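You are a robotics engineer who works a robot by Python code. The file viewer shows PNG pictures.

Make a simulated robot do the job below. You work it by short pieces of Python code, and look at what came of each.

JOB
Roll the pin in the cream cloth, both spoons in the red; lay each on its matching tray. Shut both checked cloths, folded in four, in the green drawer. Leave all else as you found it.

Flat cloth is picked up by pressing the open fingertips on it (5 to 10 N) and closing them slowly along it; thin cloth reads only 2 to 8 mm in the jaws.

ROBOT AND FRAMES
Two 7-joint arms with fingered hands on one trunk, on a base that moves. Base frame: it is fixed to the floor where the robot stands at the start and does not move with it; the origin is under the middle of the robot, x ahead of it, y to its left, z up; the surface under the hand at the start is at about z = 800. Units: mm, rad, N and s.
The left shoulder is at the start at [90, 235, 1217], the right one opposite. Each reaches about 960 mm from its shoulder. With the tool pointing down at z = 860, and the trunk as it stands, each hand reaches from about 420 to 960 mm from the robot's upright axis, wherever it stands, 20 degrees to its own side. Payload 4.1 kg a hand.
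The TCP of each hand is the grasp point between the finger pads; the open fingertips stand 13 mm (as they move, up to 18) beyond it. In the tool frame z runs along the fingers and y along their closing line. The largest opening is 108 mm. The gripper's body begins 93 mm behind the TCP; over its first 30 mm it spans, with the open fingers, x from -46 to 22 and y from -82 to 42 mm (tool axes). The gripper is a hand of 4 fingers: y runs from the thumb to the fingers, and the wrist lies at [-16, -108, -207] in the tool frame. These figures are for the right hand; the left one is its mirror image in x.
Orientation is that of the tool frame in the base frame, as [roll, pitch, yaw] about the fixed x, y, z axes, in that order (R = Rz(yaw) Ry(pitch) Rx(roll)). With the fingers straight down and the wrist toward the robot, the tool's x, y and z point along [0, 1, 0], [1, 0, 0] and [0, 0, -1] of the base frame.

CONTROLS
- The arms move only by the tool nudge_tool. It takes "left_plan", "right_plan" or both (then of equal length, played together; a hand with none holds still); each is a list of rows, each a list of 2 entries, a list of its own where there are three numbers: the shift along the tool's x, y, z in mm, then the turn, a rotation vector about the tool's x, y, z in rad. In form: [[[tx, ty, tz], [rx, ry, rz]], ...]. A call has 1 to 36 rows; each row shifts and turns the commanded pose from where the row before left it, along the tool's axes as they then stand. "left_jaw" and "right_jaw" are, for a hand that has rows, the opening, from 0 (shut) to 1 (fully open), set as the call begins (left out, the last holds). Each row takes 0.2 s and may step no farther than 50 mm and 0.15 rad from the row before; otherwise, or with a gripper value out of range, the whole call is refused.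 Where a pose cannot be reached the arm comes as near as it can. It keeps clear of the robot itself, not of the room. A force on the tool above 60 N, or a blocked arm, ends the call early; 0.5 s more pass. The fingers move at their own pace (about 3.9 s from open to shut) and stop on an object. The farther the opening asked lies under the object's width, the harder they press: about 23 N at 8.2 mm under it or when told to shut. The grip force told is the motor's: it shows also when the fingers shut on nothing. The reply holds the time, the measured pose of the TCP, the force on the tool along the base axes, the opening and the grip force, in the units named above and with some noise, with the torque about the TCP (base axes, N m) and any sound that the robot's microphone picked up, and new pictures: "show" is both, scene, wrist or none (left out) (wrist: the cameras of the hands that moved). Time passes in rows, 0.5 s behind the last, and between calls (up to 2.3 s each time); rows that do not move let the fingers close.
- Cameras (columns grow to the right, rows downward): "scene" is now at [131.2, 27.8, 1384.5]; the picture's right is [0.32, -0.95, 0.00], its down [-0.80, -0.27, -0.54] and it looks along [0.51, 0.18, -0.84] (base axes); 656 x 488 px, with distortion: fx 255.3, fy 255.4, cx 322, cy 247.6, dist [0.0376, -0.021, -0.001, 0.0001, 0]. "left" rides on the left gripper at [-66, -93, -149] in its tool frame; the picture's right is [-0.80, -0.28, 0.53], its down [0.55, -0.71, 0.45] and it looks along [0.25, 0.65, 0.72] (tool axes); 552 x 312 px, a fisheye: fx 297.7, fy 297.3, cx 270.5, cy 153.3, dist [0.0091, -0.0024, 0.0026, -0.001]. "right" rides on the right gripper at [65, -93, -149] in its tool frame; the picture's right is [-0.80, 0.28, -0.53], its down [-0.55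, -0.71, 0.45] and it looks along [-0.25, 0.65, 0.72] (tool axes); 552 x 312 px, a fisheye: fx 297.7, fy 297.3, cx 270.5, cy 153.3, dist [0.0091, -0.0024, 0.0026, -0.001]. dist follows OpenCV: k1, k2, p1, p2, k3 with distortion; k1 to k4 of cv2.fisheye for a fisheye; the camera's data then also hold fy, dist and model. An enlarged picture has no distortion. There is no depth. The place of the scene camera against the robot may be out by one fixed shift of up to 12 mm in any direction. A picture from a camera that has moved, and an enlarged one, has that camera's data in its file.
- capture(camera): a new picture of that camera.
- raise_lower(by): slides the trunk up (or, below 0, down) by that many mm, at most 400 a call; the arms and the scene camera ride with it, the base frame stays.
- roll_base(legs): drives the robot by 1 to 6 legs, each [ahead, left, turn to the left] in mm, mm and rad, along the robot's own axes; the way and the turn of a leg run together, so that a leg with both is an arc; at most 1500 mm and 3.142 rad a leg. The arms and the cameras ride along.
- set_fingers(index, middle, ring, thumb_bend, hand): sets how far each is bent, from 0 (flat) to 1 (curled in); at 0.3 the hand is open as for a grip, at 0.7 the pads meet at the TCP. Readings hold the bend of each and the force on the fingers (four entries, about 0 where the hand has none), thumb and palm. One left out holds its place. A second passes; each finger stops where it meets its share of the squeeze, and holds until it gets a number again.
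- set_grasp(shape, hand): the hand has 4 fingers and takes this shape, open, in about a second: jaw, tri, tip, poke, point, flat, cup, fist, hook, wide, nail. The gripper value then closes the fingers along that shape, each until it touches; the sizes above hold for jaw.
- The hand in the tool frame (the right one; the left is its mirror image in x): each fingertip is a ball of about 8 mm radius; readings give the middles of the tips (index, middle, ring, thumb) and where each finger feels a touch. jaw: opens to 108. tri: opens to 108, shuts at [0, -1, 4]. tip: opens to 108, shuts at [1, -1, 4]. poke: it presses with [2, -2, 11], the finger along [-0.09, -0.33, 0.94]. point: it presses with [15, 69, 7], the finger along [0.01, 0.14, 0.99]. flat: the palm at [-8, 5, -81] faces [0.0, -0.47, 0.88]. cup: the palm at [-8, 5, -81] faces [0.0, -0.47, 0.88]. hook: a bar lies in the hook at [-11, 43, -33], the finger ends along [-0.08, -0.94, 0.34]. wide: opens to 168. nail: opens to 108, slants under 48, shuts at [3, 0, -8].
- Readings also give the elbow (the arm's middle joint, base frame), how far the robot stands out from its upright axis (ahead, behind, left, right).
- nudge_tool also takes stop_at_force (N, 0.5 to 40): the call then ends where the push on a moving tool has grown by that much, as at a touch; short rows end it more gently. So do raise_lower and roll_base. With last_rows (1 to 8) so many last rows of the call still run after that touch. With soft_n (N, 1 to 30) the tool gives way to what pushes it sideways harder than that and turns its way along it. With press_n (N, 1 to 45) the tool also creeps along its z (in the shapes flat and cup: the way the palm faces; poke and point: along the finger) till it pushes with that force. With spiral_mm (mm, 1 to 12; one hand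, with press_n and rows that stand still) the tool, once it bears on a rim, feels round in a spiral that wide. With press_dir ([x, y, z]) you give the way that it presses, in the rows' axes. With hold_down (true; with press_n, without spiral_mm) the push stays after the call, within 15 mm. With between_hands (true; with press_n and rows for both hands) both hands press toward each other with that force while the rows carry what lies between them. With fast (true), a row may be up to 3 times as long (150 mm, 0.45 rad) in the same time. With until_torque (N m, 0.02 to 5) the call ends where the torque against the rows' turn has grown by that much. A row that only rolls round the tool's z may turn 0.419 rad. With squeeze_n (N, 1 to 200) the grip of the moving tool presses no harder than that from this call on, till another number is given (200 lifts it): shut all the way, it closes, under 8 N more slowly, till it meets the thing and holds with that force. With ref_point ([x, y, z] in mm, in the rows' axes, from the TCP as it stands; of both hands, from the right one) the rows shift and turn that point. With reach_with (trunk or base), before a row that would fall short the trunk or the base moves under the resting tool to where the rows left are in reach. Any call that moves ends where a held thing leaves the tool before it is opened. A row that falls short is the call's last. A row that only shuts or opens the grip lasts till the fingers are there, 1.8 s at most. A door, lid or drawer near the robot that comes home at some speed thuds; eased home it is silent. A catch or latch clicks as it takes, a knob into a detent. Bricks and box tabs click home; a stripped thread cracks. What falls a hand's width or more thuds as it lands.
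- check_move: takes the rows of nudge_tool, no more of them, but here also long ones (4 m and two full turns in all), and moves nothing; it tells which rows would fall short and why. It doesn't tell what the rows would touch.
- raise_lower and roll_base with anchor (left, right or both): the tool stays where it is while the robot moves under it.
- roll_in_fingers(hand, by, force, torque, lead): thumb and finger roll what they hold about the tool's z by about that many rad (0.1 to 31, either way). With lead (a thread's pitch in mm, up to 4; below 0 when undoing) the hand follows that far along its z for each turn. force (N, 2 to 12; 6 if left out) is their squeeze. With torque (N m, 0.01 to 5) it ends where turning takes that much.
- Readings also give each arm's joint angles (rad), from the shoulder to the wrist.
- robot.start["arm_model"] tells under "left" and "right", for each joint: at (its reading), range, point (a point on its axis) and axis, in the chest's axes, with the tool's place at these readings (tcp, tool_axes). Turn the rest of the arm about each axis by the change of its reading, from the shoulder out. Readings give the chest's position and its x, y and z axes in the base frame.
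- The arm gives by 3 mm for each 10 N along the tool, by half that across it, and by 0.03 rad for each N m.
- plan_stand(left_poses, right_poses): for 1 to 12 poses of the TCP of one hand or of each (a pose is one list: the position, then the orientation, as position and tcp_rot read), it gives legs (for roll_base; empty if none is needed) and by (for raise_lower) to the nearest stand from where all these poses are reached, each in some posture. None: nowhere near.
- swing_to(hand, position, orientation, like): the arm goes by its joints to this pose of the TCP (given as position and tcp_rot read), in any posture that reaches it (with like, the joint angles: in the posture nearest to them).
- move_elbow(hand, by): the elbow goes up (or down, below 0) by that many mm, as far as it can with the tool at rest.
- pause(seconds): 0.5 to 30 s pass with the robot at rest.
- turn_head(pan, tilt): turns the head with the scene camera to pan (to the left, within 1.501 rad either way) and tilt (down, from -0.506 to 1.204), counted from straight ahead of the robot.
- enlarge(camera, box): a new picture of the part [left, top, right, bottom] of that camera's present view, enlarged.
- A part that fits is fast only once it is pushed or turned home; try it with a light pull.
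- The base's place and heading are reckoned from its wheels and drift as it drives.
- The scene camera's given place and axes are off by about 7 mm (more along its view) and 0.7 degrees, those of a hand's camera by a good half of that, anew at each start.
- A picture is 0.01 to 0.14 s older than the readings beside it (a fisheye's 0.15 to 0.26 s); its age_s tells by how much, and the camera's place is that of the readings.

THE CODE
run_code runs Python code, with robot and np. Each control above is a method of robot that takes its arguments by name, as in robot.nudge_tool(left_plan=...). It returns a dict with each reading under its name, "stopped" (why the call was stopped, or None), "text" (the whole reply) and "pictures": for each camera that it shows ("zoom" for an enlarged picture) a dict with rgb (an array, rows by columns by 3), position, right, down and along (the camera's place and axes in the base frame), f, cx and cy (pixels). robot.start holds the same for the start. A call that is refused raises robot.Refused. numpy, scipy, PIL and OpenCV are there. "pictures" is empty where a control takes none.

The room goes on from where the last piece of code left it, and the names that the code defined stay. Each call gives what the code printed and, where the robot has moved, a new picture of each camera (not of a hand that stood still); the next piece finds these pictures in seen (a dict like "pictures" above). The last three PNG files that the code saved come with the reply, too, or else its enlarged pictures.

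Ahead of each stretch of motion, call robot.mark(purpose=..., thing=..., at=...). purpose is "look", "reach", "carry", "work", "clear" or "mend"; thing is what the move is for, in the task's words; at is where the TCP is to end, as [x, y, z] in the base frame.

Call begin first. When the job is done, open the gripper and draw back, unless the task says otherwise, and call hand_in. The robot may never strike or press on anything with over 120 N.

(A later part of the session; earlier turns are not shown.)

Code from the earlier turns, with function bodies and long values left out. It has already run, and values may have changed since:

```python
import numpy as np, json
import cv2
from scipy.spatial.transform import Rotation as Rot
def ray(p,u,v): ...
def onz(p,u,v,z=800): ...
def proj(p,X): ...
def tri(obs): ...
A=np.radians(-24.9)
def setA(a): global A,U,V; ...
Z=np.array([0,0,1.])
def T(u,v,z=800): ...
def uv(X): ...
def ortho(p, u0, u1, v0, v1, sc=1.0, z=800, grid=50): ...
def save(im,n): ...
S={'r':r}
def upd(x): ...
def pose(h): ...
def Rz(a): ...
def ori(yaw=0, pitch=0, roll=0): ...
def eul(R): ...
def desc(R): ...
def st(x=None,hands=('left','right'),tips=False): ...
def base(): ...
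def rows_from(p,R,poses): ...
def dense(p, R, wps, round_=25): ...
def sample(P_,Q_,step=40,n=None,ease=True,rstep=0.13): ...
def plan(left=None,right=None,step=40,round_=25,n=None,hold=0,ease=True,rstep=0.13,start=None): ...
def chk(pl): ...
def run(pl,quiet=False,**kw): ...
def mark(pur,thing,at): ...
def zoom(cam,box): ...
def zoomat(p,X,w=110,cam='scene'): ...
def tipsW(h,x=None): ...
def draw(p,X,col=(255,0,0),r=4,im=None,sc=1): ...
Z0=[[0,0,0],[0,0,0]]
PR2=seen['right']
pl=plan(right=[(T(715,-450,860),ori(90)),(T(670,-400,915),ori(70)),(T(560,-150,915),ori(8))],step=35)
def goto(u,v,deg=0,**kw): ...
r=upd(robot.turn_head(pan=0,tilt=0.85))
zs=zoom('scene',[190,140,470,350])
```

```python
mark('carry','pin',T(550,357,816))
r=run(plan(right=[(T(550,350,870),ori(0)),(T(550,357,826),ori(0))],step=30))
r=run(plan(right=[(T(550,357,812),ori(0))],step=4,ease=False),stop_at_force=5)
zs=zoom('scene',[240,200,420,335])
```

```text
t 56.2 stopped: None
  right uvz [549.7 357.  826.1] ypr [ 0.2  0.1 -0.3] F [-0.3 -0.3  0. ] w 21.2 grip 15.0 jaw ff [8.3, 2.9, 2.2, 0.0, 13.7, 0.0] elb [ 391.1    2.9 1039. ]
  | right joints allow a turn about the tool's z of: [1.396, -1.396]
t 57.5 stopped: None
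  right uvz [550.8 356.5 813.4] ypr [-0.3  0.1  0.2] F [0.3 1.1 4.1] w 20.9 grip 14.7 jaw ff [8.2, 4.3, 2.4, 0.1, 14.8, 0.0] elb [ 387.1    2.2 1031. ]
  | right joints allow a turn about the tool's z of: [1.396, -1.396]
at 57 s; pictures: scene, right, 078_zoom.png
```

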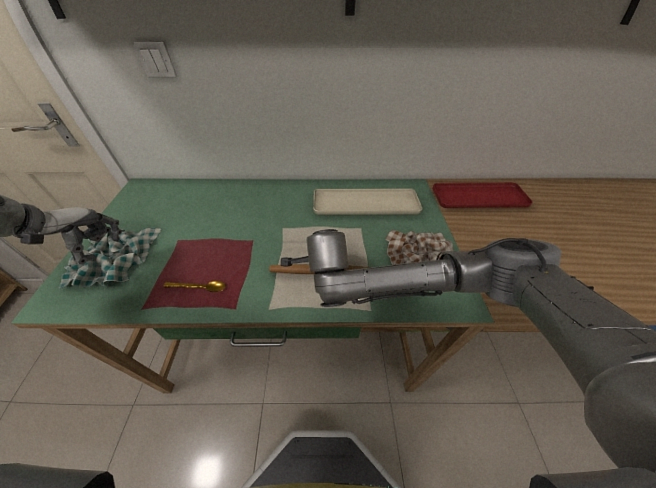

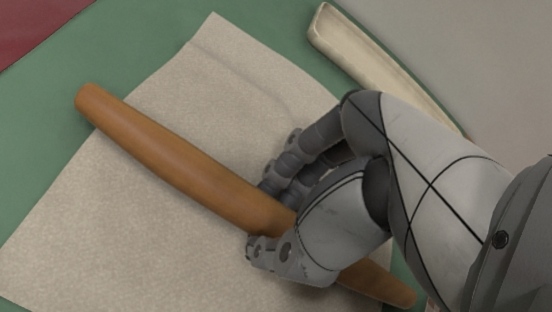

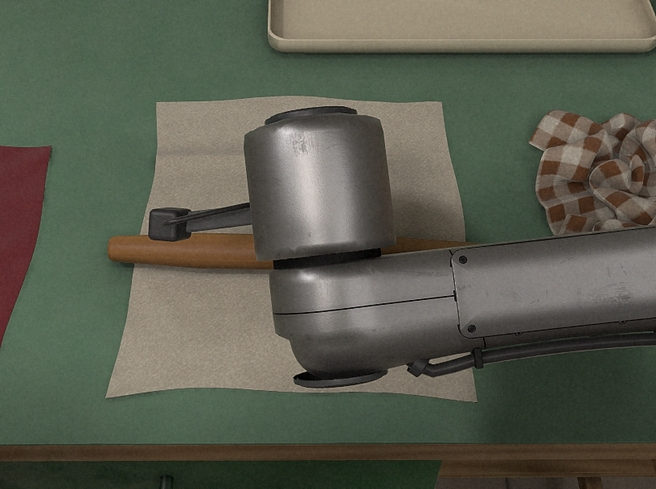

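```python
mark('clear','pin',T(550,357,850))
r=run(plan(right=[(T(550.5,356.5,816),ori(0))],n=2,hold=2),right_jaw=0.42,squeeze_n=200,quiet=True)
r=upd(robot.set_grasp(shape='jaw',hand='left'))
mark('reach','cream cloth',T(464,265,812))
pl=plan(left=[(T(520,700,900),ori(-8)),(T(464,447,850),ori(0))],right=[(T(548,355,862),ori(0)),(T(500,300,870),ori(0)),(T(464,265,850),ori(0))],step=45); print(chk(pl))
r=run(pl,left_jaw=0.29); st(None,tips=True)
```

```text
left hand would fall short: row 9, 10, 11, 12 (row 9: joint 5, 7 at its end (1 is at the shoulder); short by 43.0 mm and 0.035 rad; another posture of the arm reaches the last pose; with reach_with the robot looks for a place from which the rows are in reach)
left fingertips at the last pose, as now bent (base frame): [[660.0, 178.0, 846.0], [666.0, 195.0, 845.0], [671.0, 213.0, 848.0], [558.0, 242.0, 848.0]]
right fingertips at the last pose, as now bent (base frame): [[564.0, 41.0, 847.0], [556.0, 25.0, 847.0], [549.0, 7.0, 851.0], [503.0, 56.0, 848.0]]
t 64.2 stopped: None
  left uvz [495.2 587.9 877.4] ypr [-4.9 -0.1  0. ] F [-0.4  2.1  1.9] w 32.4 grip 0.0 jaw ff [0.0, 0.1, 0.0, 0.1, 0.1, 0.0] elb [157.9 645.5 841. ]
  right uvz [489.1 289.7 864.4] ypr [-0.3  0.   0.2] F [ 0.8  0.4 -0.1] w 45.9 grip 0.1 jaw ff [0.1, 0.0, 0.1, 0.1, 0.0, 0.1] elb [ 365.8  -66.1 1052. ]
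  | left hand out of reach, approached as far as the arm can: row 9 (row 9: joint 5, 7 at its end (1 is at the shoulder); short by 43.0 mm and 0.035 rad)
  | left joints allow a turn about the tool's z of: [6.283, 0.0]
  | right joints allow a turn about the tool's z of: [1.047, -1.571]
t 64.2 stopped: None
  left uvz [495.2 587.9 877.4] ypr [-4.9 -0.1  0. ] F [-0.4  2.1  1.9] w 32.4 grip 0.0 jaw ff [0.0, 0.1, 0.0, 0.1, 0.1, 0.0] elb [157.9 645.5 841. ]
    tips [[-9.2, 23.2, 4.7], [9.6, 22.8, 3.9], [28.5, 24.5, -0.6], [0.2, -24.8, 3.7]] q [0.208, 0.147, 0.272, 2.248, -2.864, 1.836, 3.009] bend [0.59, 0.58, 0.58, 0.58]
  right uvz [489.1 289.7 864.4] ypr [-0.3  0.   0.2] F [ 0.8  0.4 -0.1] w 45.9 grip 0.1 jaw ff [0.1, 0.0, 0.1, 0.1, 0.0, 0.1] elb [ 365.8  -66.1 1052. ]
    tips [[8.8, 29.8, 4.0], [-9.2, 30.0, 4.4], [-27.5, 30.8, 0.6], [-3.3, -30.8, 2.7]] q [0.955, 0.702, -1.408, 2.302, 0.374, -1.691, 1.742] bend [0.53, 0.53, 0.53, 0.52]
  | left hand out of reach, approached as far as the arm can: row 9 (row 9: joint 5, 7 at its end (1 is at the shoulder); short by 43.0 mm and 0.035 rad)
  | left joints allow a turn about the tool's z of: [6.283, 0.0]
  | right joints allow a turn about the tool's z of: [1.047, -1.571]
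at 64 s; pictures: scene, right, left
```

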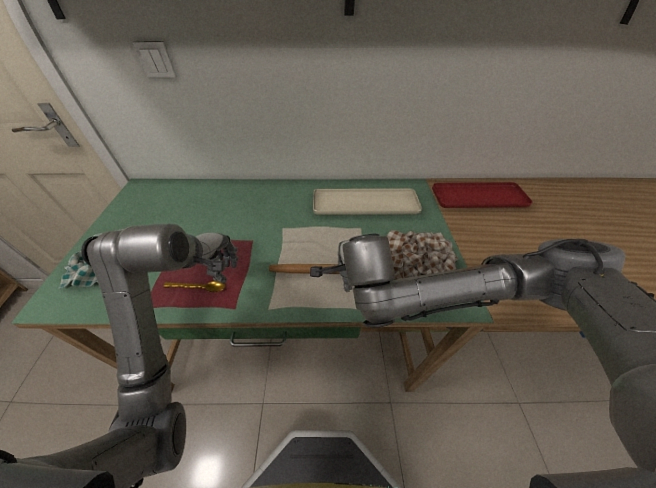

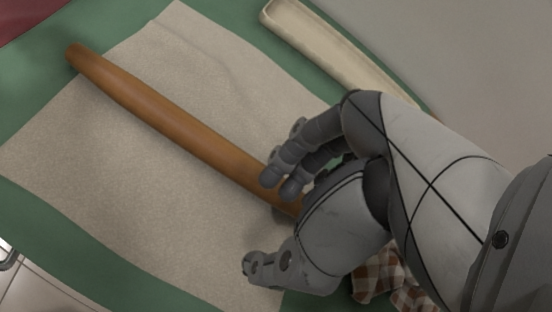

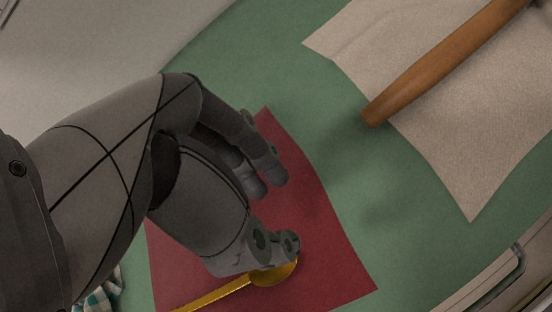

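```python
AM=robot.start['arm_model']
def chest(x=None):
    x=x or S['r']; return np.array(x['chest position'],float),np.array(x['chest axes'],float).T
print(S['r']['chest axes'],S['r']['robot x, y, heading'])
def fk(h,q,ch=None,full=False):
    m=AM[h]; R=np.eye(3); t=np.zeros(3); pts=[];axs=[]
    for i in range(7):
        a=np.array(m['axis'][i]);a/=np.linalg.norm(a); c=np.array(m['point'][i])
        pts.append(R@c+t);axs.append(R@a)
        Ri=Rot.from_rotvec(a*(q[i]-m['at'][i])).as_matrix()
        t=R@(c-Ri@c)+t; R=R@Ri
    p=R@np.array(m['tcp'])+t; Q=R@Rot.from_matrix(np.array(m['tool_axes']).T).as_matrix()
    c0,C=ch or chest()
    p=C@p+c0;Q=C@Q;pts=np.array(pts)@C.T+c0;axs=np.array(axs)@C.T
    return (p,Q,pts,axs) if full else (p,Q)
for h in('left','right'):
    p,Q,pts,axs=fk(h,S['r'][h+'_joint angles'],full=True); print(h,uv(p),uv(pose(h)[0]),desc(Q),[uv(a) for a in pts])
def jac(h,q,ch=None):
    p,Q,pts,axs=fk(h,q,ch,True); return p,Q,np.vstack([np.cross(axs,p-pts).T/300,axs.T]),pts
def ik(h,P,R,q0,ch=None,it=60,lim=True):
    q=np.array(q0,float); rg=np.array(AM[h]['range'])
    for _ in range(it):
        p,Q,J,pts=jac(h,q,ch); e=np.r_[(P-p)/300,Rot.from_matrix(R@Q.T).as_rotvec()]
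        if np.linalg.norm(e)<1e-4: break
        dq=J.T@np.linalg.solve(J@J.T+1e-4*np.eye(6),e); dq*=min(1,0.3/abs(dq).max()); q=q+dq
        if lim: q=np.clip(q,rg[:,0],rg[:,1])
    return q,np.linalg.norm(e),pts
def nullcurve(h,P,R,q0,n=40,d=0.12,ch=None):
    out=[]
    for sgn in(1,-1):
        q,e,pts=ik(h,P,R,q0,ch,lim=False); prev=None; L=[]
        for k in range(n):
            J=jac(h,q,ch)[2]; nv=np.linalg.svd(J)[2][-1]
            nv=nv*sgn*np.sign(nv[2]) if prev is None else nv*np.sign(nv@prev); prev=nv
            q,e,pts=ik(h,P,R,q+d*nv,ch,lim=False); rg=np.array(AM[h]['range']); mg=np.minimum(q-rg[:,0],rg[:,1]-q).min()
            L.append((q.copy(),mg,uv(pts[3])))
            if mg<-0.05: break
        out.append(L)
    return out[0][::-1]+out[1]
np.set_printoptions(precision=2,suppress=True,linewidth=200)
for q,mg,el in nullcurve('left',*pose('left'),S['r']['left_joint angles'],n=60)[::3]: print(q,round(mg,2),el.round())
print()
for q,mg,el in nullcurve('left',T(464,447,850),ori(0),S['r']['right_joint angles'])[::3]: print(q,round(mg,2),el.round())
```

```text
[[0.9087, -0.4175, -0.0034], [0.4175, 0.9087, -0.0004], [0.0032, -0.001, 1.0]] [125.6, 325.8, -0.429]
left [492.6 586.8 879.9] [495.2 587.9 877.4] [-4.9  0.1  0. ] [array([  45.9,  510.4, 1204.2]), array([  50.1,  583.8, 1204.7]), array([  73.6,  600.1, 1093.4]), array([158.1, 644.7, 841. ]), array([246.7, 660.2, 904.9]), array([ 385.6,  612.1, 1086.6]), array([ 418.7,  609.3, 1042.7])]
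right [486.6 288.8 866.4] [489.1 289.7 864.4] [-0.4  0.2  0.3] [array([  47.2,  179.1, 1203.9]), array([  65.3,  108.3, 1212.7]), array([ 151.7,   47.7, 1167.6]), array([ 366.5,  -67.1, 1051.1]), array([ 371.5,   41.7, 1034.3]), array([ 377.5,  272.1, 1072.9]), array([ 410.8,  272.2, 1029. ])]
[ 0.22  0.02  0.36  2.25 -2.95  1.85  2.85] -0.09 [161. 597. 837.]

[ 0.03 -0.48 -0.29  2.17 -0.56 -1.61 -0.05] -0.08 [ 86. 399. 870.]
[ 0.07 -0.27 -0.41  2.19 -0.45 -1.71  0.17] 0.13 [ 99. 468. 842.]
[ 0.13 -0.07 -0.53  2.22 -0.33 -1.78  0.4 ] 0.23 [120. 540. 830.]
[ 0.2   0.12 -0.64  2.25 -0.2  -1.83  0.63] 0.18 [149. 609. 834.]
[ 0.29  0.3  -0.77  2.28 -0.08 -1.84  0.87] 0.17 [183. 671. 855.]
[ 0.4   0.47 -0.9   2.31  0.04 -1.82  1.1 ] 0.18 [221. 725. 890.]
[ 0.54  0.62 -1.06  2.34  0.15 -1.78  1.32] 0.17 [260. 765. 937.]
[ 0.7   0.74 -1.24  2.36  0.23 -1.72  1.53] 0.15 [298. 791. 992.]
[ 0.95  0.84 -1.52  2.38  0.31 -1.61  1.79] 0.13 [ 344.  803. 1071.]
[ 1.15  0.86 -1.73  2.39  0.34 -1.51  1.97] 0.12 [ 372.  795. 1131.]
[ 1.34  0.85 -1.95  2.39  0.35 -1.41  2.15] 0.12 [ 396.  774. 1188.]
[ 1.54  0.8  -2.17  2.39  0.35 -1.31  2.33] 0.13 [ 415.  741. 1244.]
[ 1.71  0.71 -2.36  2.38  0.32 -1.2   2.53] 0.14 [ 426.  696. 1294.]
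[ 1.86  0.59 -2.54  2.36  0.27 -1.09  2.74] 0.03 [ 430.  640. 1337.]
at 64 s; pictures: none, as the robot has not moved
```

```python
print(chk(plan(left=[(T(495,640,980),ori(-5))])))
print(chk(plan(left=[(T(495,590,980),ori(-5))])))
qa,e,_=ik('left',T(495,620,980),ori(-5),S['r']['left_joint angles']); print(qa,e)
for tgt in [(T(520,560,960),ori(0)),(T(490,520,950),ori(0))]:
  qb,e,_=ik('left',*tgt,[1.15,0.86,-1.73,2.39,0.34,-1.51,1.97]); print(qb,e)
  for t in np.linspace(0,1,9):
    p,Q,pts,_=fk('left',qa+(qb-qa)*t,full=True); print(uv(p).round(),uv(Q[:,2]),uv(pts[3]).round(),uv(pts[5]).round(),uv(p+Q@[-66,-93,-149]).round())
```

```text
left hand would fall short: row 3, 4 (row 3: joint 6, 7 at its end (1 is at the shoulder); short by 25.0 mm and 0.0 rad; another posture of the arm reaches the last pose; with reach_with the robot looks for a place from which the rows are in reach)
left fingertips at the last pose, as now bent (base frame): [[734.0, 355.0, 976.0], [743.0, 370.0, 976.0], [753.0, 386.0, 980.0], [698.0, 387.0, 977.0]]
left hand would fall short: row 3, 4 (row 3: joint 5, 6, 7 at its end (1 is at the shoulder); short by 30.0 mm and 0.0 rad; another posture of the arm reaches the last pose; with reach_with the robot looks for a place from which the rows are in reach)
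left fingertips at the last pose, as now bent (base frame): [[712.0, 310.0, 976.0], [722.0, 325.0, 976.0], [732.0, 341.0, 980.0], [677.0, 342.0, 977.0]]
[ 0.44  0.27  0.41  2.28 -2.75  2.01  3.  ] 0.17292010990808732
[ 1.32  1.28 -1.62  2.44  0.63 -1.22  1.7 ] 4.029738226197514e-08
[520. 622. 997.] [ 0.13  0.03 -0.99] [245. 683. 887.] [ 388.  645. 1189.] [ 402.  563. 1130.]
[ 529.  482. 1097.] [ 0.55 -0.11 -0.83] [283. 714. 925.] [ 365.  591. 1224.] [ 355.  515. 1157.]
[ 440.  361. 1162.] [ 0.57 -0.5  -0.65] [313. 743. 969.] [ 343.  557. 1243.] [ 307.  492. 1174.]
[ 330.  308. 1211.] [ 0.27 -0.8  -0.54] [ 334.  769. 1016.] [ 330.  538. 1254.] [ 267.  484. 1195.]
[ 282.  296. 1262.] [-0.01 -0.91 -0.42] [ 347.  795. 1066.] [ 332.  525. 1260.] [ 248.  477. 1227.]
[ 329.  284. 1284.] [-0.04 -0.93 -0.36] [ 349.  819. 1116.] [ 346.  516. 1256.] [ 263.  457. 1256.]
[ 438.  292. 1225.] [ 0.13 -0.86 -0.5 ] [ 341.  843. 1164.] [ 370.  516. 1238.] [ 316.  431. 1254.]
[ 529.  381. 1091.] [ 0.23 -0.53 -0.81] [ 323.  865. 1210.] [ 395.  534. 1207.] [ 385.  433. 1199.]
[520. 560. 960.] [ 0. -0. -1.] [ 296.  886. 1250.] [ 412.  576. 1167.] [ 427.  494. 1109.]
[ 1.3   1.18 -1.62  2.51  0.57 -1.37  1.82] 0.002793450964426084
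[520. 622. 997.] [ 0.13  0.03 -0.99] [245. 683. 887.] [ 388.  645. 1189.] [ 402.  563. 1130.]
[ 529.  476. 1101.] [ 0.56 -0.13 -0.82] [282. 709. 923.] [ 363.  588. 1223.] [ 353.  511. 1158.]
[ 433.  350. 1172.] [ 0.56 -0.55 -0.62] [313. 734. 963.] [ 337.  553. 1240.] [ 300.  484. 1175.]
[ 314.  300. 1225.] [ 0.24 -0.84 -0.48] [ 336.  757. 1007.] [ 321.  532. 1250.] [ 255.  475. 1197.]
[ 262.  292. 1279.] [-0.06 -0.94 -0.34] [ 351.  779. 1052.] [ 318.  518. 1255.] [ 231.  470. 1230.]
[ 306.  277. 1300.] [-0.1  -0.96 -0.27] [ 357.  801. 1099.] [ 328.  505. 1250.] [ 243.  450. 1262.]
[ 411.  273. 1233.] [ 0.08 -0.9  -0.43] [ 355.  823. 1145.] [ 346.  498. 1232.] [ 292.  416. 1259.]
[ 496.  347. 1086.] [ 0.19 -0.58 -0.79] [ 344.  844. 1189.] [ 367.  506. 1199.] [ 357.  405. 1198.]
[491. 520. 950.] [ 0.  0. -1.] [ 324.  865. 1229.] [ 382.  536. 1157.] [ 398.  454. 1099.]
at 64 s; pictures: scene
```

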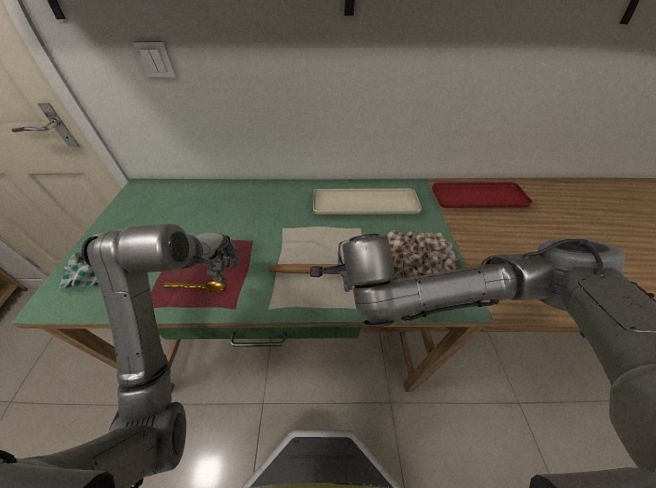

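```python
def ok(pl):
    t=chk(pl); good=t.startswith('every row is in reach')
    if not good: print('CHECK:',t.split('\nleft fingertips')[0].split('\nright fingertips')[0])
    return good
def go(pl,**kw):
    if not ok(pl): raise RuntimeError('not in reach')
    return run(pl,**kw)
np.set_printoptions(precision=1,suppress=True,linewidth=200)
mark('mend','left arm posture',T(480,500,915))
r=go(plan(left=[(T(497,605,915),ori(-5))]))
qb,e,_=ik('left',T(490,520,915),ori(0),[1.15,0.86,-1.73,2.39,0.34,-1.51,1.97]); print(qb.round(2).tolist(),e)
try:
    r=upd(robot.swing_to(hand='left',position=T(490,520,915).tolist(),orientation=eul(ori(0)),like=qb.tolist())); st(r,tips=True)
except robot.Refused as ex: print('refused',ex)
```

```text
t 65.7 stopped: None
  left uvz [496.2 606.2 914.8] ypr [-4.9 -0.1  0. ] F [-1.7 -0.1  0.8] w 32.4 grip 0.0 jaw ff [0.1, 0.1, 0.0, 0.0, 0.0, 0.1] elb [188.3 660.7 854. ]
  | left joints allow a turn about the tool's z of: [6.283, 0.0]
[1.23, 1.14, -1.67, 2.47, 0.47, -1.35, 1.84] 1.3843425491573907e-06
t 70.4 stopped: None
  left uvz [490.  520.4 914.7] ypr [0.1 0.1 0. ] F [0.7 1.2 0.8] w 32.4 grip 0.0 jaw ff [0.0, 0.0, 0.0, 0.0, 0.0, 0.0] elb [ 327.9  861.1 1211. ]
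    tips [[-9.2, 23.2, 4.7], [9.6, 22.8, 3.9], [28.5, 24.5, -0.6], [0.2, -24.8, 3.7]] q [1.253, 1.143, -1.698, 2.482, 0.457, -1.351, 1.862] bend [0.58, 0.58, 0.58, 0.58]
  right uvz [489.3 289.7 864.6] ypr [-0.3 -0.1  0.1] F [-0.8  1.6 -0.8] w 45.9 grip 0.0 jaw ff [0.0, 0.0, 0.0, 0.0, 0.1, 0.1] elb [ 366.8  -65.7 1053. ]
    tips [[8.8, 29.8, 4.0], [-9.2, 30.0, 4.4], [-27.5, 30.8, 0.6], [-3.3, -30.8, 2.7]] q [0.956, 0.702, -1.41, 2.302, 0.374, -1.691, 1.742] bend [0.53, 0.53, 0.53, 0.52]
at 70 s; pictures: scene, left
```

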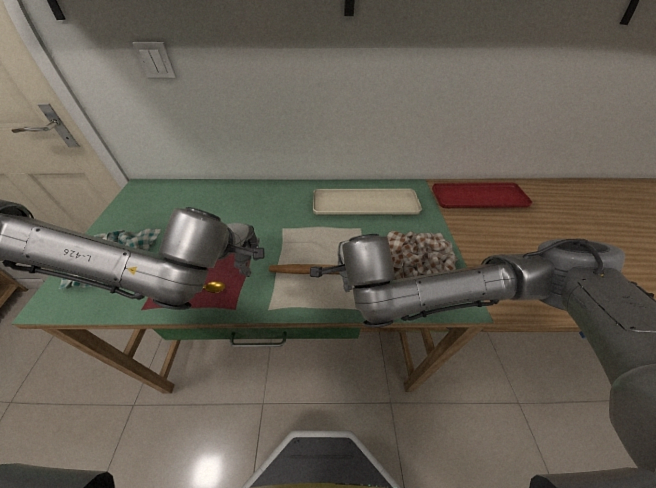

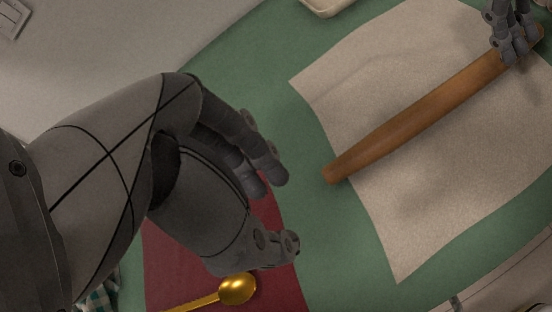

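```python
CAL={'left':np.array([1.1,-2.5]),'right':np.array([-0.6,4.7])}  # observed minus told, mm at the fingertips
def cal(p,cam):
    if cam not in CAL or p.get('cal'): return p
    q=dict(p); d=CAL[cam]; q['cal']=True
    # correction defined in the un-zoomed camera axes of that hand
    R=pose(cam)[1]; sg=1 if cam=='right' else -1
    rt=R@np.array([-0.80,0.28*sg,-0.53*sg]); dn=R@np.array([-0.55*sg,-0.71,0.45]); al=R@np.array([-0.25*sg,0.65,0.72])
    e=rt*d[0]+dn*d[1]
    q['position']=np.array(p['position'])-0.6*e
    M=Rot.from_rotvec(-np.cross(al,e)*0.4/205).as_matrix()
    for k in('right','down','along'): q[k]=M@np.array(p[k])
    return q
def cap(cam): return cal(robot.capture(camera=cam)['pictures'][cam],cam)
def zoom(cam,box): return cal(robot.enlarge(camera=cam,box=[int(b) for b in box])['pictures']['zoom'],cam)
mark('reach','cream cloth',T(464,445,812))
r=go(plan(left=[(T(468,455,865),ori(0)),(T(464,447,835),ori(0))],right=[(T(468,268,850),ori(0)),(T(464,263,835),ori(0))],step=35),right_jaw=0.29)
pL,pR=cap('left'),cap('right')
save(np.hstack([ortho(pL,390,640,180,530,1.6),ortho(pR,390,640,180,530,1.6)]),'a')
save(np.hstack([draw(zoom('left',[220,140,360,280]),tipsW('left')),draw(zoom('right',[200,140,340,280]),tipsW('right'))]),'b')
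```

```text
t 72.3 stopped: None
  left uvz [463.6 446.3 835.2] ypr [0.1 0.1 0. ] F [-2.1  0.8  2.7] w 32.4 grip 0.0 jaw ff [0.1, 0.1, 0.0, 0.1, 0.0, 0.0] elb [ 373.8  790.9 1125. ]
  right uvz [464.5 263.4 834.5] ypr [ 0.2 -0.1  0.1] F [-0.8  1.9  0.2] w 32.6 grip 0.0 jaw ff [0.0, 0.1, 0.1, 0.0, 0.0, 0.0] elb [ 339.6  -92.6 1036. ]
  | left joints allow a turn about the tool's z of: [4.887, -1.047]
  | right joints allow a turn about the tool's z of: [1.047, -1.745]
at 72 s; pictures: scene, right, left, a.png, b.png
```

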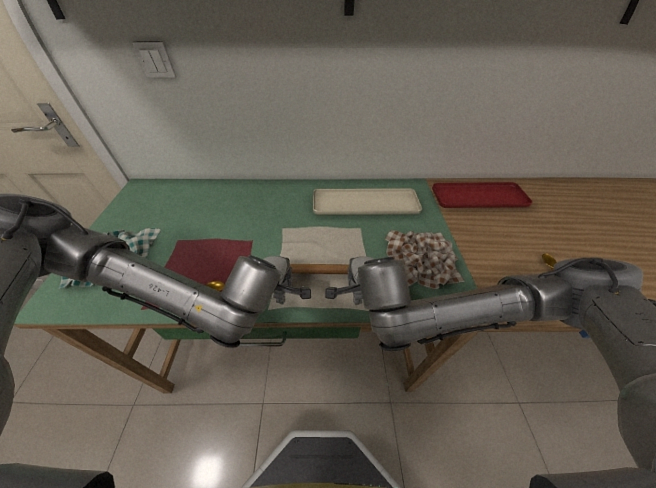

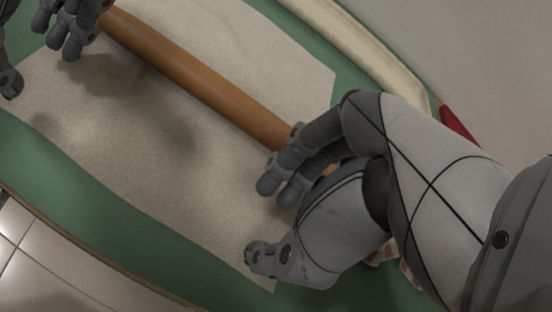

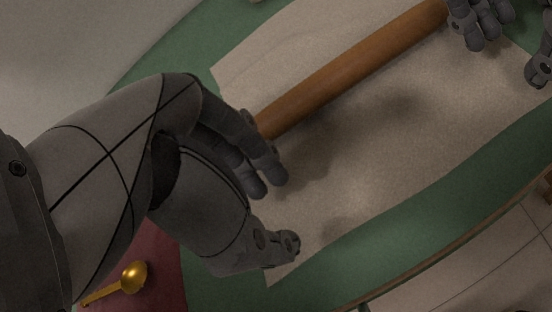

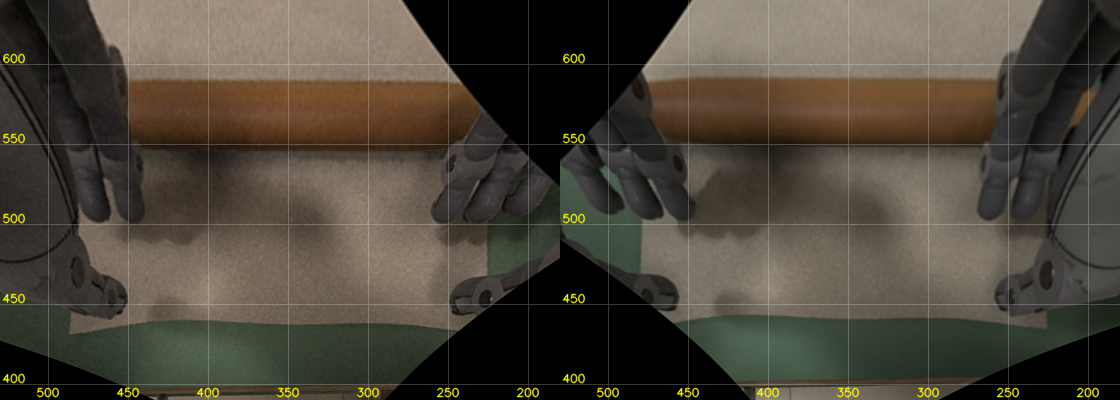

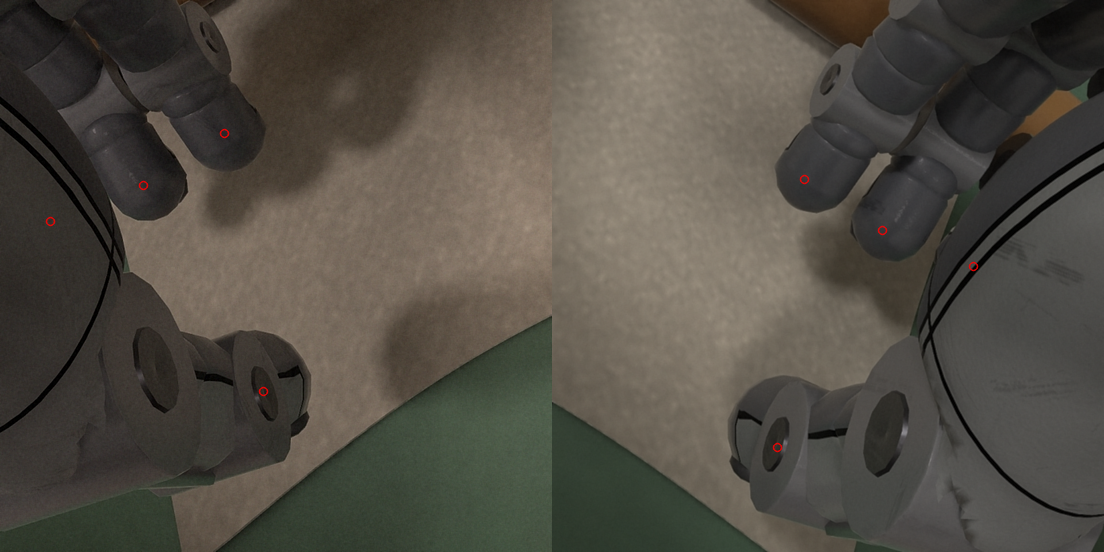

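```python
r=go(plan(left=[(T(467,446,813),ori(0))],right=[(T(467,264,813),ori(0))],step=12),quiet=True)
mark('work','cream cloth',T(482,446,811))
r=run({'left_plan':[Z0]*4,'right_plan':[Z0]*4},press_n=6)
rows=[[[0,2.7,0],[0,0,0]]]*6+[Z0]*3
r=run({'left_plan':rows,'right_plan':rows},press_n=6,left_jaw=0,right_jaw=0); st(None,tips=True)
save(np.hstack([zoom('left',[220,130,400,310])['rgb'],zoom('right',[160,130,340,310])['rgb']]),'b')
```

```text
t 74.6 stopped: None
  left uvz [466.8 445.6 813.3] ypr [-0.3 -0.   0. ] F [-1.8 -0.4  6.5] w 32.8 grip 0.1 jaw ff [0.0, 0.0, 0.0, 0.0, 0.1, 0.0] elb [ 370.1  789.2 1111. ]
  right uvz [466.5 264.4 813. ] ypr [-0.1  0.  -0.1] F [-0.4 -0.5  6.4] w 31.9 grip 0.0 jaw ff [0.7, 0.0, 0.0, 0.1, 0.1, 0.0] elb [ 333.8  -89.8 1024. ]
  | left joints allow a turn about the tool's z of: [5.061, -1.047]
  | right joints allow a turn about the tool's z of: [0.873, -1.745]
t 76.9 stopped: None
  left uvz [483.7 446.4 812.9] ypr [-0.3 -0.   0. ] F [-0.9  0.9  4.4] w 0.0 grip 22.8 jaw ff [1.2, 0.0, 0.0, 0.0, 0.0, 0.0] elb [ 371.9  790.  1114. ]
  right uvz [482.9 264.4 812.2] ypr [-0.1 -0.2 -0.2] F [-1.4  1.8  1.5] w 0.0 grip 22.9 jaw ff [0.0, 0.0, 0.0, 0.0, 0.0, 0.1] elb [ 337.9  -89.  1028. ]
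  | left joints allow a turn about the tool's z of: [5.061, -0.873]
  | right joints allow a turn about the tool's z of: [0.524, -1.745]
t 76.9 stopped: None
  left uvz [483.7 446.4 812.9] ypr [-0.3 -0.   0. ] F [-0.9  0.9  4.4] w 0.0 grip 22.8 jaw ff [1.2, 0.0, 0.0, 0.0, 0.0, 0.0] elb [ 371.9  790.  1114. ]
    tips [[-10.9, 1.6, 3.7], [9.4, 1.1, 2.4], [27.2, -0.2, -0.3], [-0.7, -8.1, 2.0]] q [1.114, 0.833, -1.765, 2.276, 0.288, -1.433, 1.962] bend [0.7, 0.72, 0.72, 0.69]
  right uvz [482.9 264.4 812.2] ypr [-0.1 -0.2 -0.2] F [-1.4  1.8  1.5] w 0.0 grip 22.9 jaw ff [0.0, 0.0, 0.0, 0.0, 0.0, 0.1] elb [ 337.9  -89.  1028. ]
    tips [[7.8, -0.2, 3.7], [-11.6, -2.6, 1.1], [-28.0, 0.2, 0.1], [0.8, -10.8, 1.9]] q [0.852, 0.742, -1.461, 2.248, 0.248, -1.588, 1.717] bend [0.71, 0.73, 0.72, 0.66]
  | left joints allow a turn about the tool's z of: [5.061, -0.873]
  | right joints allow a turn about the tool's z of: [0.524, -1.745]
at 77 s; pictures: scene, right, left, b.png
```

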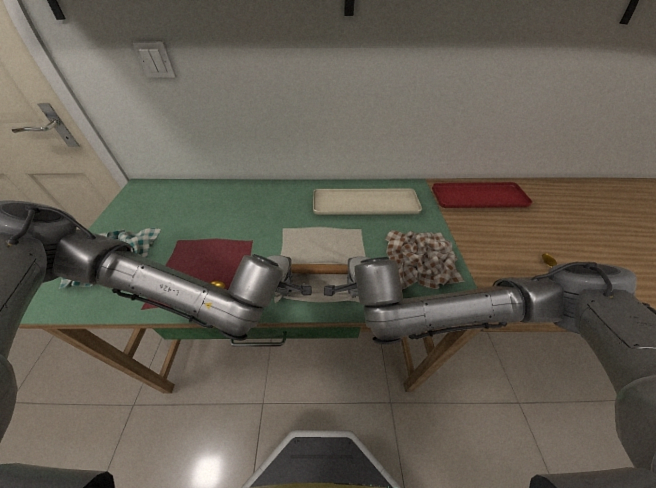

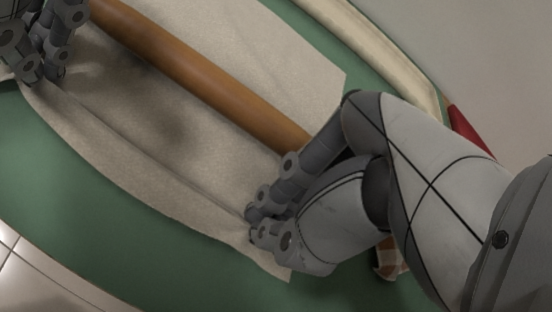

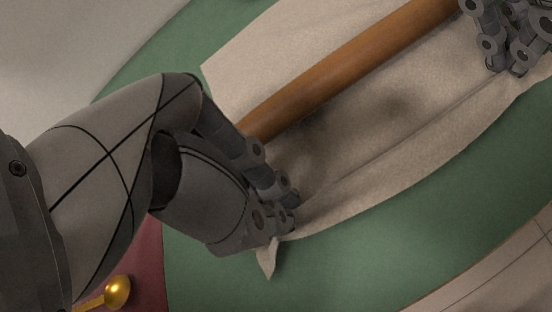

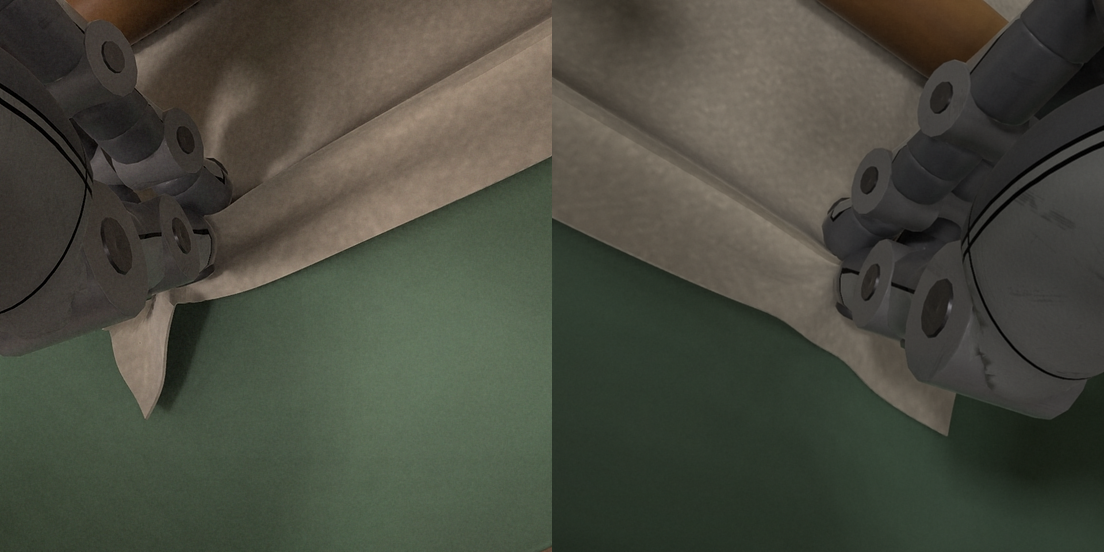

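```python
arc=[(486,828,0),(501,850,-4),(538,865,-12),(570,856,-20),(587,832,-25)]
mark('work','cream cloth',T(587,446,832))
r=go(plan(left=[(T(u,446,z),ori(0,p)) for u,z,p in arc],right=[(T(u,264,z),ori(0,p)) for u,z,p in arc],step=14,round_=12))
zs=zoom('scene',[250,210,400,322])
```

```text
t 80.3 stopped: None
  left uvz [586.6 445.7 830.4] ypr [ -0.1 -25.3  -0.1] F [-4.4  1.1  2. ] w 0.0 grip 22.8 jaw ff [0.0, 0.1, 0.0, 0.1, 0.0, 0.0] elb [ 411.8  744.6 1180. ]
  right uvz [586.9 264.3 831.5] ypr [  0.1 -25.   -0.2] F [-1.1  2.4 -0.2] w 0.0 grip 23.3 jaw ff [0.0, 0.1, 0.0, 0.0, 0.0, 0.0] elb [ 393.3  -44.5 1087. ]
  | left joints allow a turn about the tool's z of: [2.269, -0.698]
  | right joints allow a turn about the tool's z of: [0.698, -2.269]
at 81 s; pictures: scene, right, left, 108_zoom.png
```

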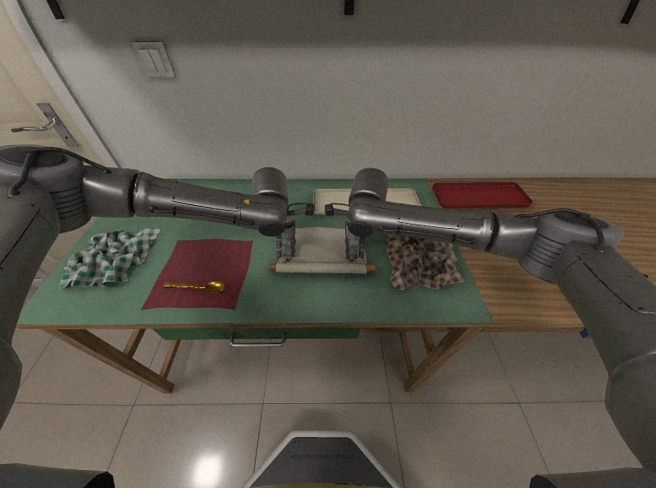

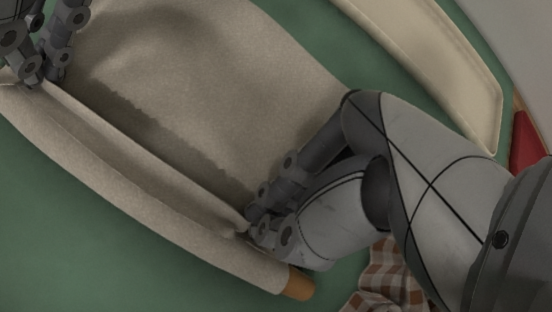

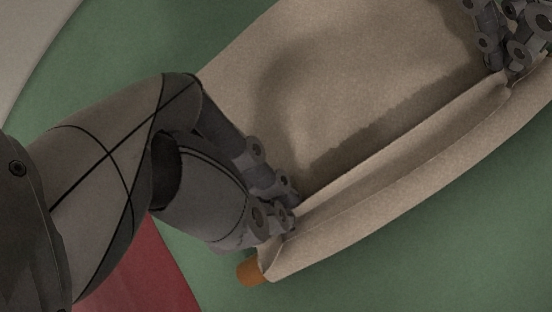

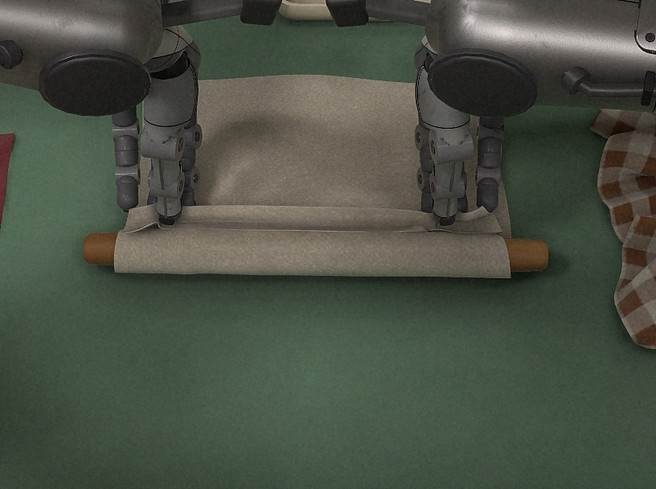

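```python
def both(wps,vl,vr,yaw=0,**kw):
    return plan(left=[(T(u,vl,z),ori(-yaw,p)) for u,z,p in wps],right=[(T(u,vr,z),ori(yaw,p)) for u,z,p in wps],**kw)
r=go(both([(589,816,-25)],446,264,step=8),quiet=True)
mark('clear','cream cloth',T(590,446,870))
r=go(both([(600,818,-25)],446,264,n=3,hold=1),left_jaw=0.14,right_jaw=0.14)
r=go(both([(603,845,-22),(570,885,5),(520,885,20)],446,264,step=30))
zs=zoom('scene',[250,210,400,322])
r=upd(robot.set_grasp(shape='flat',hand='left')); r=upd(robot.set_grasp(shape='flat',hand='right')); st(r,tips=True)
```

```text
t 83.4 stopped: None
  left uvz [598.6 446.3 818.1] ypr [  0.2 -25.    0.5] F [-4.5 -0.2  0.8] w 18.7 grip 8.9 jaw ff [0.0, 0.0, 0.0, 0.0, 0.0, 0.0] elb [ 414.2  736.9 1171. ]
  right uvz [599.5 264.2 818.3] ypr [  0.1 -24.6  -0.2] F [-2.   1.  -0.1] w 18.5 grip 9.4 jaw ff [0.0, 0.0, 0.0, 0.1, 0.0, 0.0] elb [ 395.7  -37.8 1084. ]
  | left joints allow a turn about the tool's z of: [2.094, -0.698]
  | right joints allow a turn about the tool's z of: [0.524, -2.094]
t 86.3 stopped: None
  left uvz [520.6 445.4 884.4] ypr [ 0.2 20.1 -0.1] F [-0.2  0.8  2.2] w 15.2 grip 0.0 jaw ff [0.1, 0.0, 0.0, 0.0, 0.0, 0.1] elb [ 375.   788.2 1121. ]
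  right uvz [520.8 264.  884.7] ypr [ 0.2 19.9  0.1] F [ 1.5  0.7 -0.9] w 14.7 grip 0.0 jaw ff [0.0, 0.1, 0.0, 0.1, 0.0, 0.0] elb [ 343.2  -91.  1038. ]
  | left joints allow a turn about the tool's z of: [4.538, -0.524]
  | right joints allow a turn about the tool's z of: [0.524, -4.363]
t 88.2 stopped: None
  left uvz [520.6 445.6 884.3] ypr [ 0.2 20.  -0.3] F [-0.   1.2  1.8] w 0.0 grip 0.0 flat ff [0.0, 0.1, 0.0, 0.1, 0.0, 0.0] elb [ 374.6  789.1 1121. ]
    tips [[-12.6, 103.9, -26.0], [10.7, 115.0, -20.8], [35.0, 104.5, -25.4], [-13.8, 52.9, -29.9]] q [1.136, 0.838, -1.789, 2.325, -0.028, -1.616, 2.012] bend [0.0, 0.0, 0.0, 0.71]
  right uvz [520.6 264.1 884.9] ypr [ 0.2 19.8  0.1] F [ 1.7  0.7 -0.7] w 103.7 grip 0.1 flat ff [0.0, 0.0, 0.0, 0.0, 0.0, 0.0] elb [ 343.2  -91.  1038. ]
    tips [[13.6, 101.9, -24.1], [-11.6, 109.6, -15.7], [-34.5, 99.2, -18.2], [13.0, 51.0, -26.9]] q [0.885, 0.756, -1.499, 2.295, -0.089, -1.669, 1.737] bend [0.01, 0.04, 0.05, 0.31]
at 88 s; pictures: scene, right, left, 116_zoom.png
```

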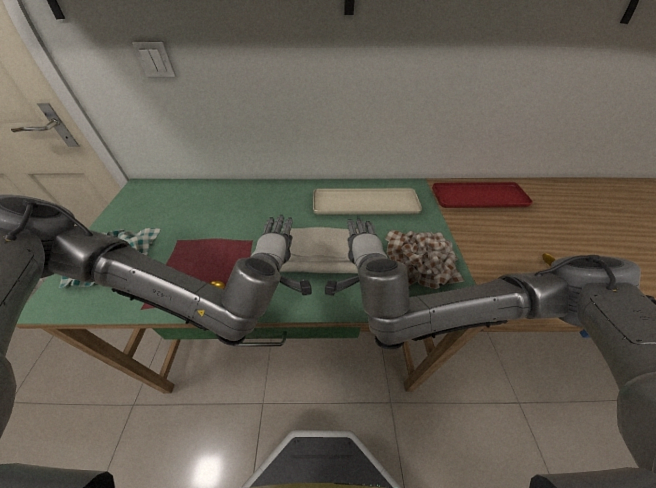

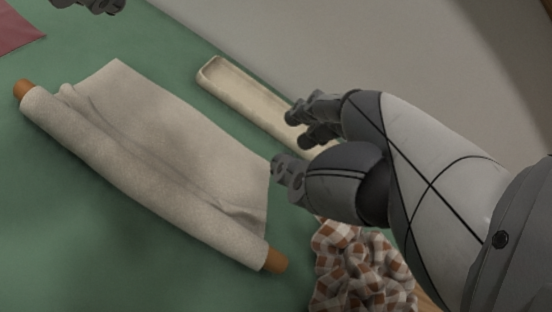

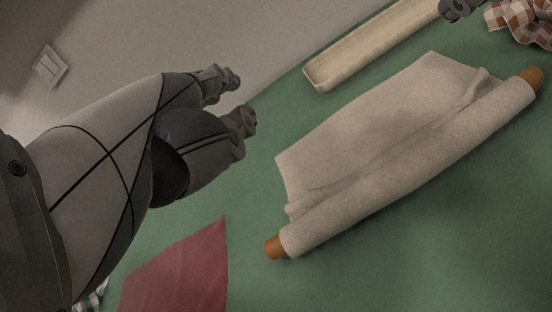

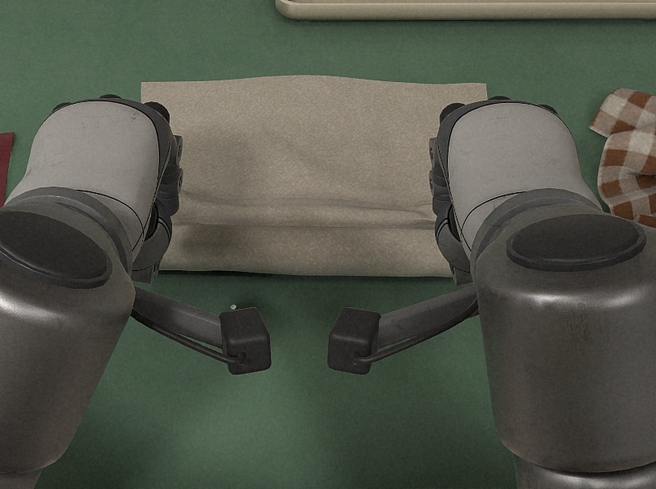

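```python
zl=zoom('left',[40,40,290,312]); pL=cap('left'); pR=cap('right')
p,R=pose('left')
nn=np.array([0,-0.47,0.883]); ff=np.array([0,0.883,0.47])
im=zl['rgb'].copy(); im=np.clip(im.astype(float)*1.8,0,255).astype(np.uint8)
for n_ in range(-80,1,20):
    pts=np.array([p+R@(np.array([-10,0,0])+ff*f_+nn*n_) for f_ in range(-120,101,20)])
    q=proj(zl,pts).astype(np.int32); cv2.polylines(im,[q.reshape(-1,1,2)],False,(255,255,0),1)
    for f_,a in zip(range(-120,101,20),q):
        cv2.circle(im,tuple(int(v) for v in a),2,(255,0,0),-1)
        if n_==0: cv2.putText(im,str(f_),(int(a[0])+3,int(a[1])+10),0,0.4,(0,255,255),1)
save(draw(zl,tipsW('left'),im=im),'a')
save(np.hstack([ortho(pL,480,780,180,530,1.6,z=805),ortho(pR,480,780,180,530,1.6,z=805)]),'b')
print(uv(tri([(pL,272,247),(pR,19,88)])[0]),uv(tri([(pL,537,75),(pR,283,265)])[0]))
```

```text
[564.  494.7 812.7] [559.8 200.  813.6]
at 88 s; pictures: a.png, b.png
```

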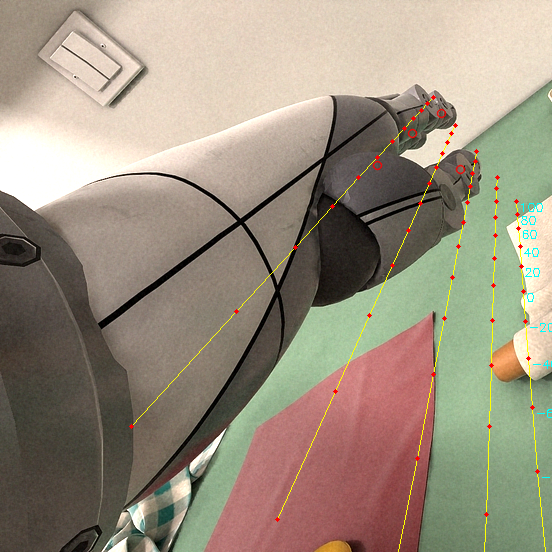

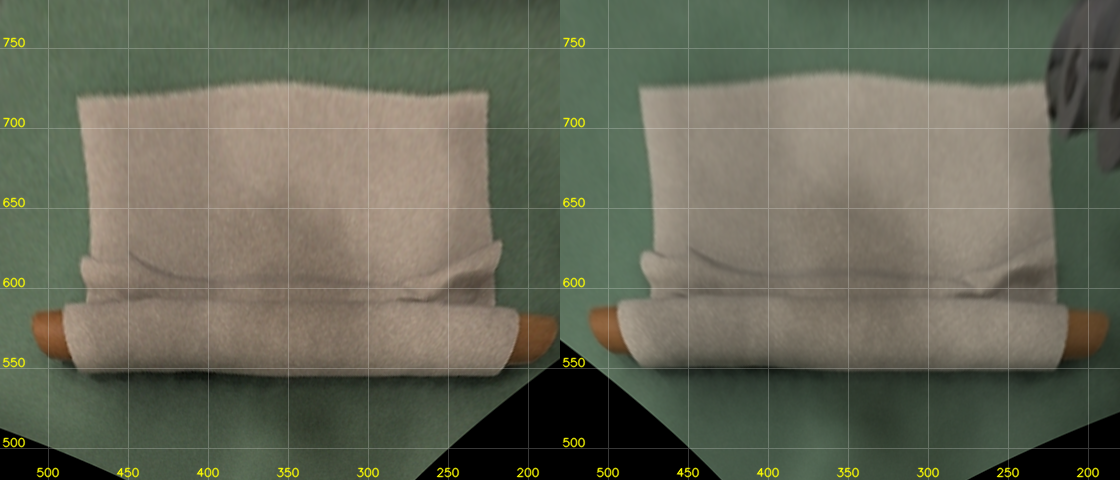

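```python
MID={'left':np.array([10.7,115,-20.8]),'right':np.array([-10.7,115,-20.8])}
def flatR(h,pitch=10,yaw=15):
    R=ori(0,pitch); n=R@nn; n/=np.linalg.norm(n)
    return Rot.from_rotvec(-n*np.radians(yaw if h=='right' else -yaw)).as_matrix()@R
def fp(h,u,v,z,pitch=10,yaw=15):
    R=flatR(h,pitch,yaw); return (T(u,v,z)-R@MID[h],R)
def stroke_pts(uc,r=16,phi0=-30,al=18,s=28,zc=None):
    zc=zc or 801+r; pts=[]; q=r+8
    for ph in np.radians(np.linspace(phi0,al,5)):
        c=uc+q*(ph-np.radians(phi0)); pts.append((c+q*np.sin(ph),zc+q*np.cos(ph)))
    a=np.radians(al); pts.append((pts[-1][0]+s*(1+np.cos(a)),pts[-1][1]-s*np.sin(a)))
    return pts,c+s
def down(h): return (pose(h)[1].T@(-Z)).tolist()
VV={'left':418,'right':278}
pts,cend=stroke_pts(562,r=15); print(np.array(pts),cend)
mark('reach','pin in the cream cloth',fp('left',pts[0][0],418,pts[0][1])[0])
pl=plan(**{h:[fp(h,pts[0][0]-4,VV[h],875),fp(h,pts[0][0],VV[h],pts[0][1]+3)] for h in VV},step=30)
r=go(pl); st(None,tips=True)
print([uv(tipsW(h)) if 0 else np.array([uv(a) for a in tipsW(h)]) for h in VV])
```

```text
[[550.5 835.9]
 [559.7 837.9]
 [569.2 838.9]
 [578.9 838.9]
 [588.4 837.9]
 [643.  829.2]] 609.2684349420174
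t 89.8 stopped: None
  left uvz [441.1 432.  798. ] ypr [-13.3  10.7  -4.6] F [-1.5  0.3  3. ] w 0.0 grip 0.1 flat ff [0.1, 0.1, 0.0, 0.0, 0.0, 0.0] elb [ 342.2  813.7 1087. ]
  right uvz [440.8 265.  798.4] ypr [13.2 10.5  4.5] F [-0.1 -1.4  0. ] w 0.0 grip 0.1 flat ff [0.0, 0.0, 0.0, 0.1, 0.1, 0.1] elb [ 290.5 -134.2 1018. ]
  | left joints allow a turn about the tool's z of: [5.934, -0.873]
  | right joints allow a turn about the tool's z of: [1.047, -4.363]
t 89.8 stopped: None
  left uvz [441.1 432.  798. ] ypr [-13.3  10.7  -4.6] F [-1.5  0.3  3. ] w 0.0 grip 0.1 flat ff [0.1, 0.1, 0.0, 0.0, 0.0, 0.0] elb [ 342.2  813.7 1087. ]
    tips [[-12.6, 104.9, -25.5], [10.7, 115.0, -20.8], [35.0, 104.5, -25.4], [-13.8, 52.9, -29.9]] q [1.005, 0.874, -1.918, 2.299, -0.199, -1.299, 1.981] bend [0.0, 0.0, 0.0, 0.71]
  right uvz [440.8 265.  798.4] ypr [13.2 10.5  4.5] F [-0.1 -1.4  0. ] w 0.0 grip 0.1 flat ff [0.0, 0.0, 0.0, 0.1, 0.1, 0.1] elb [ 290.5 -134.2 1018. ]
    tips [[12.8, 104.1, -25.6], [-10.2, 113.7, -21.3], [-34.8, 103.7, -26.7], [14.5, 53.9, -29.8]] q [0.731, 0.857, -1.606, 2.304, -0.178, -1.321, 1.698] bend [0.0, 0.0, 0.01, 0.3]
  | left joints allow a turn about the tool's z of: [5.934, -0.873]
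  | right joints allow a turn about the tool's z of: [1.047, -4.363]
[array([[534.2, 399.2, 843.5],
       [550.3, 418.8, 838.9],
       [545.5, 445.3, 839.5],
       [483.5, 410.3, 838.2]]), array([[533.3, 297.8, 843.4],
       [548.7, 278.2, 839.2],
       [544.2, 251.5, 840.8],
       [484.2, 287.7, 838.5]])]
at 90 s; pictures: scene, right, left
```

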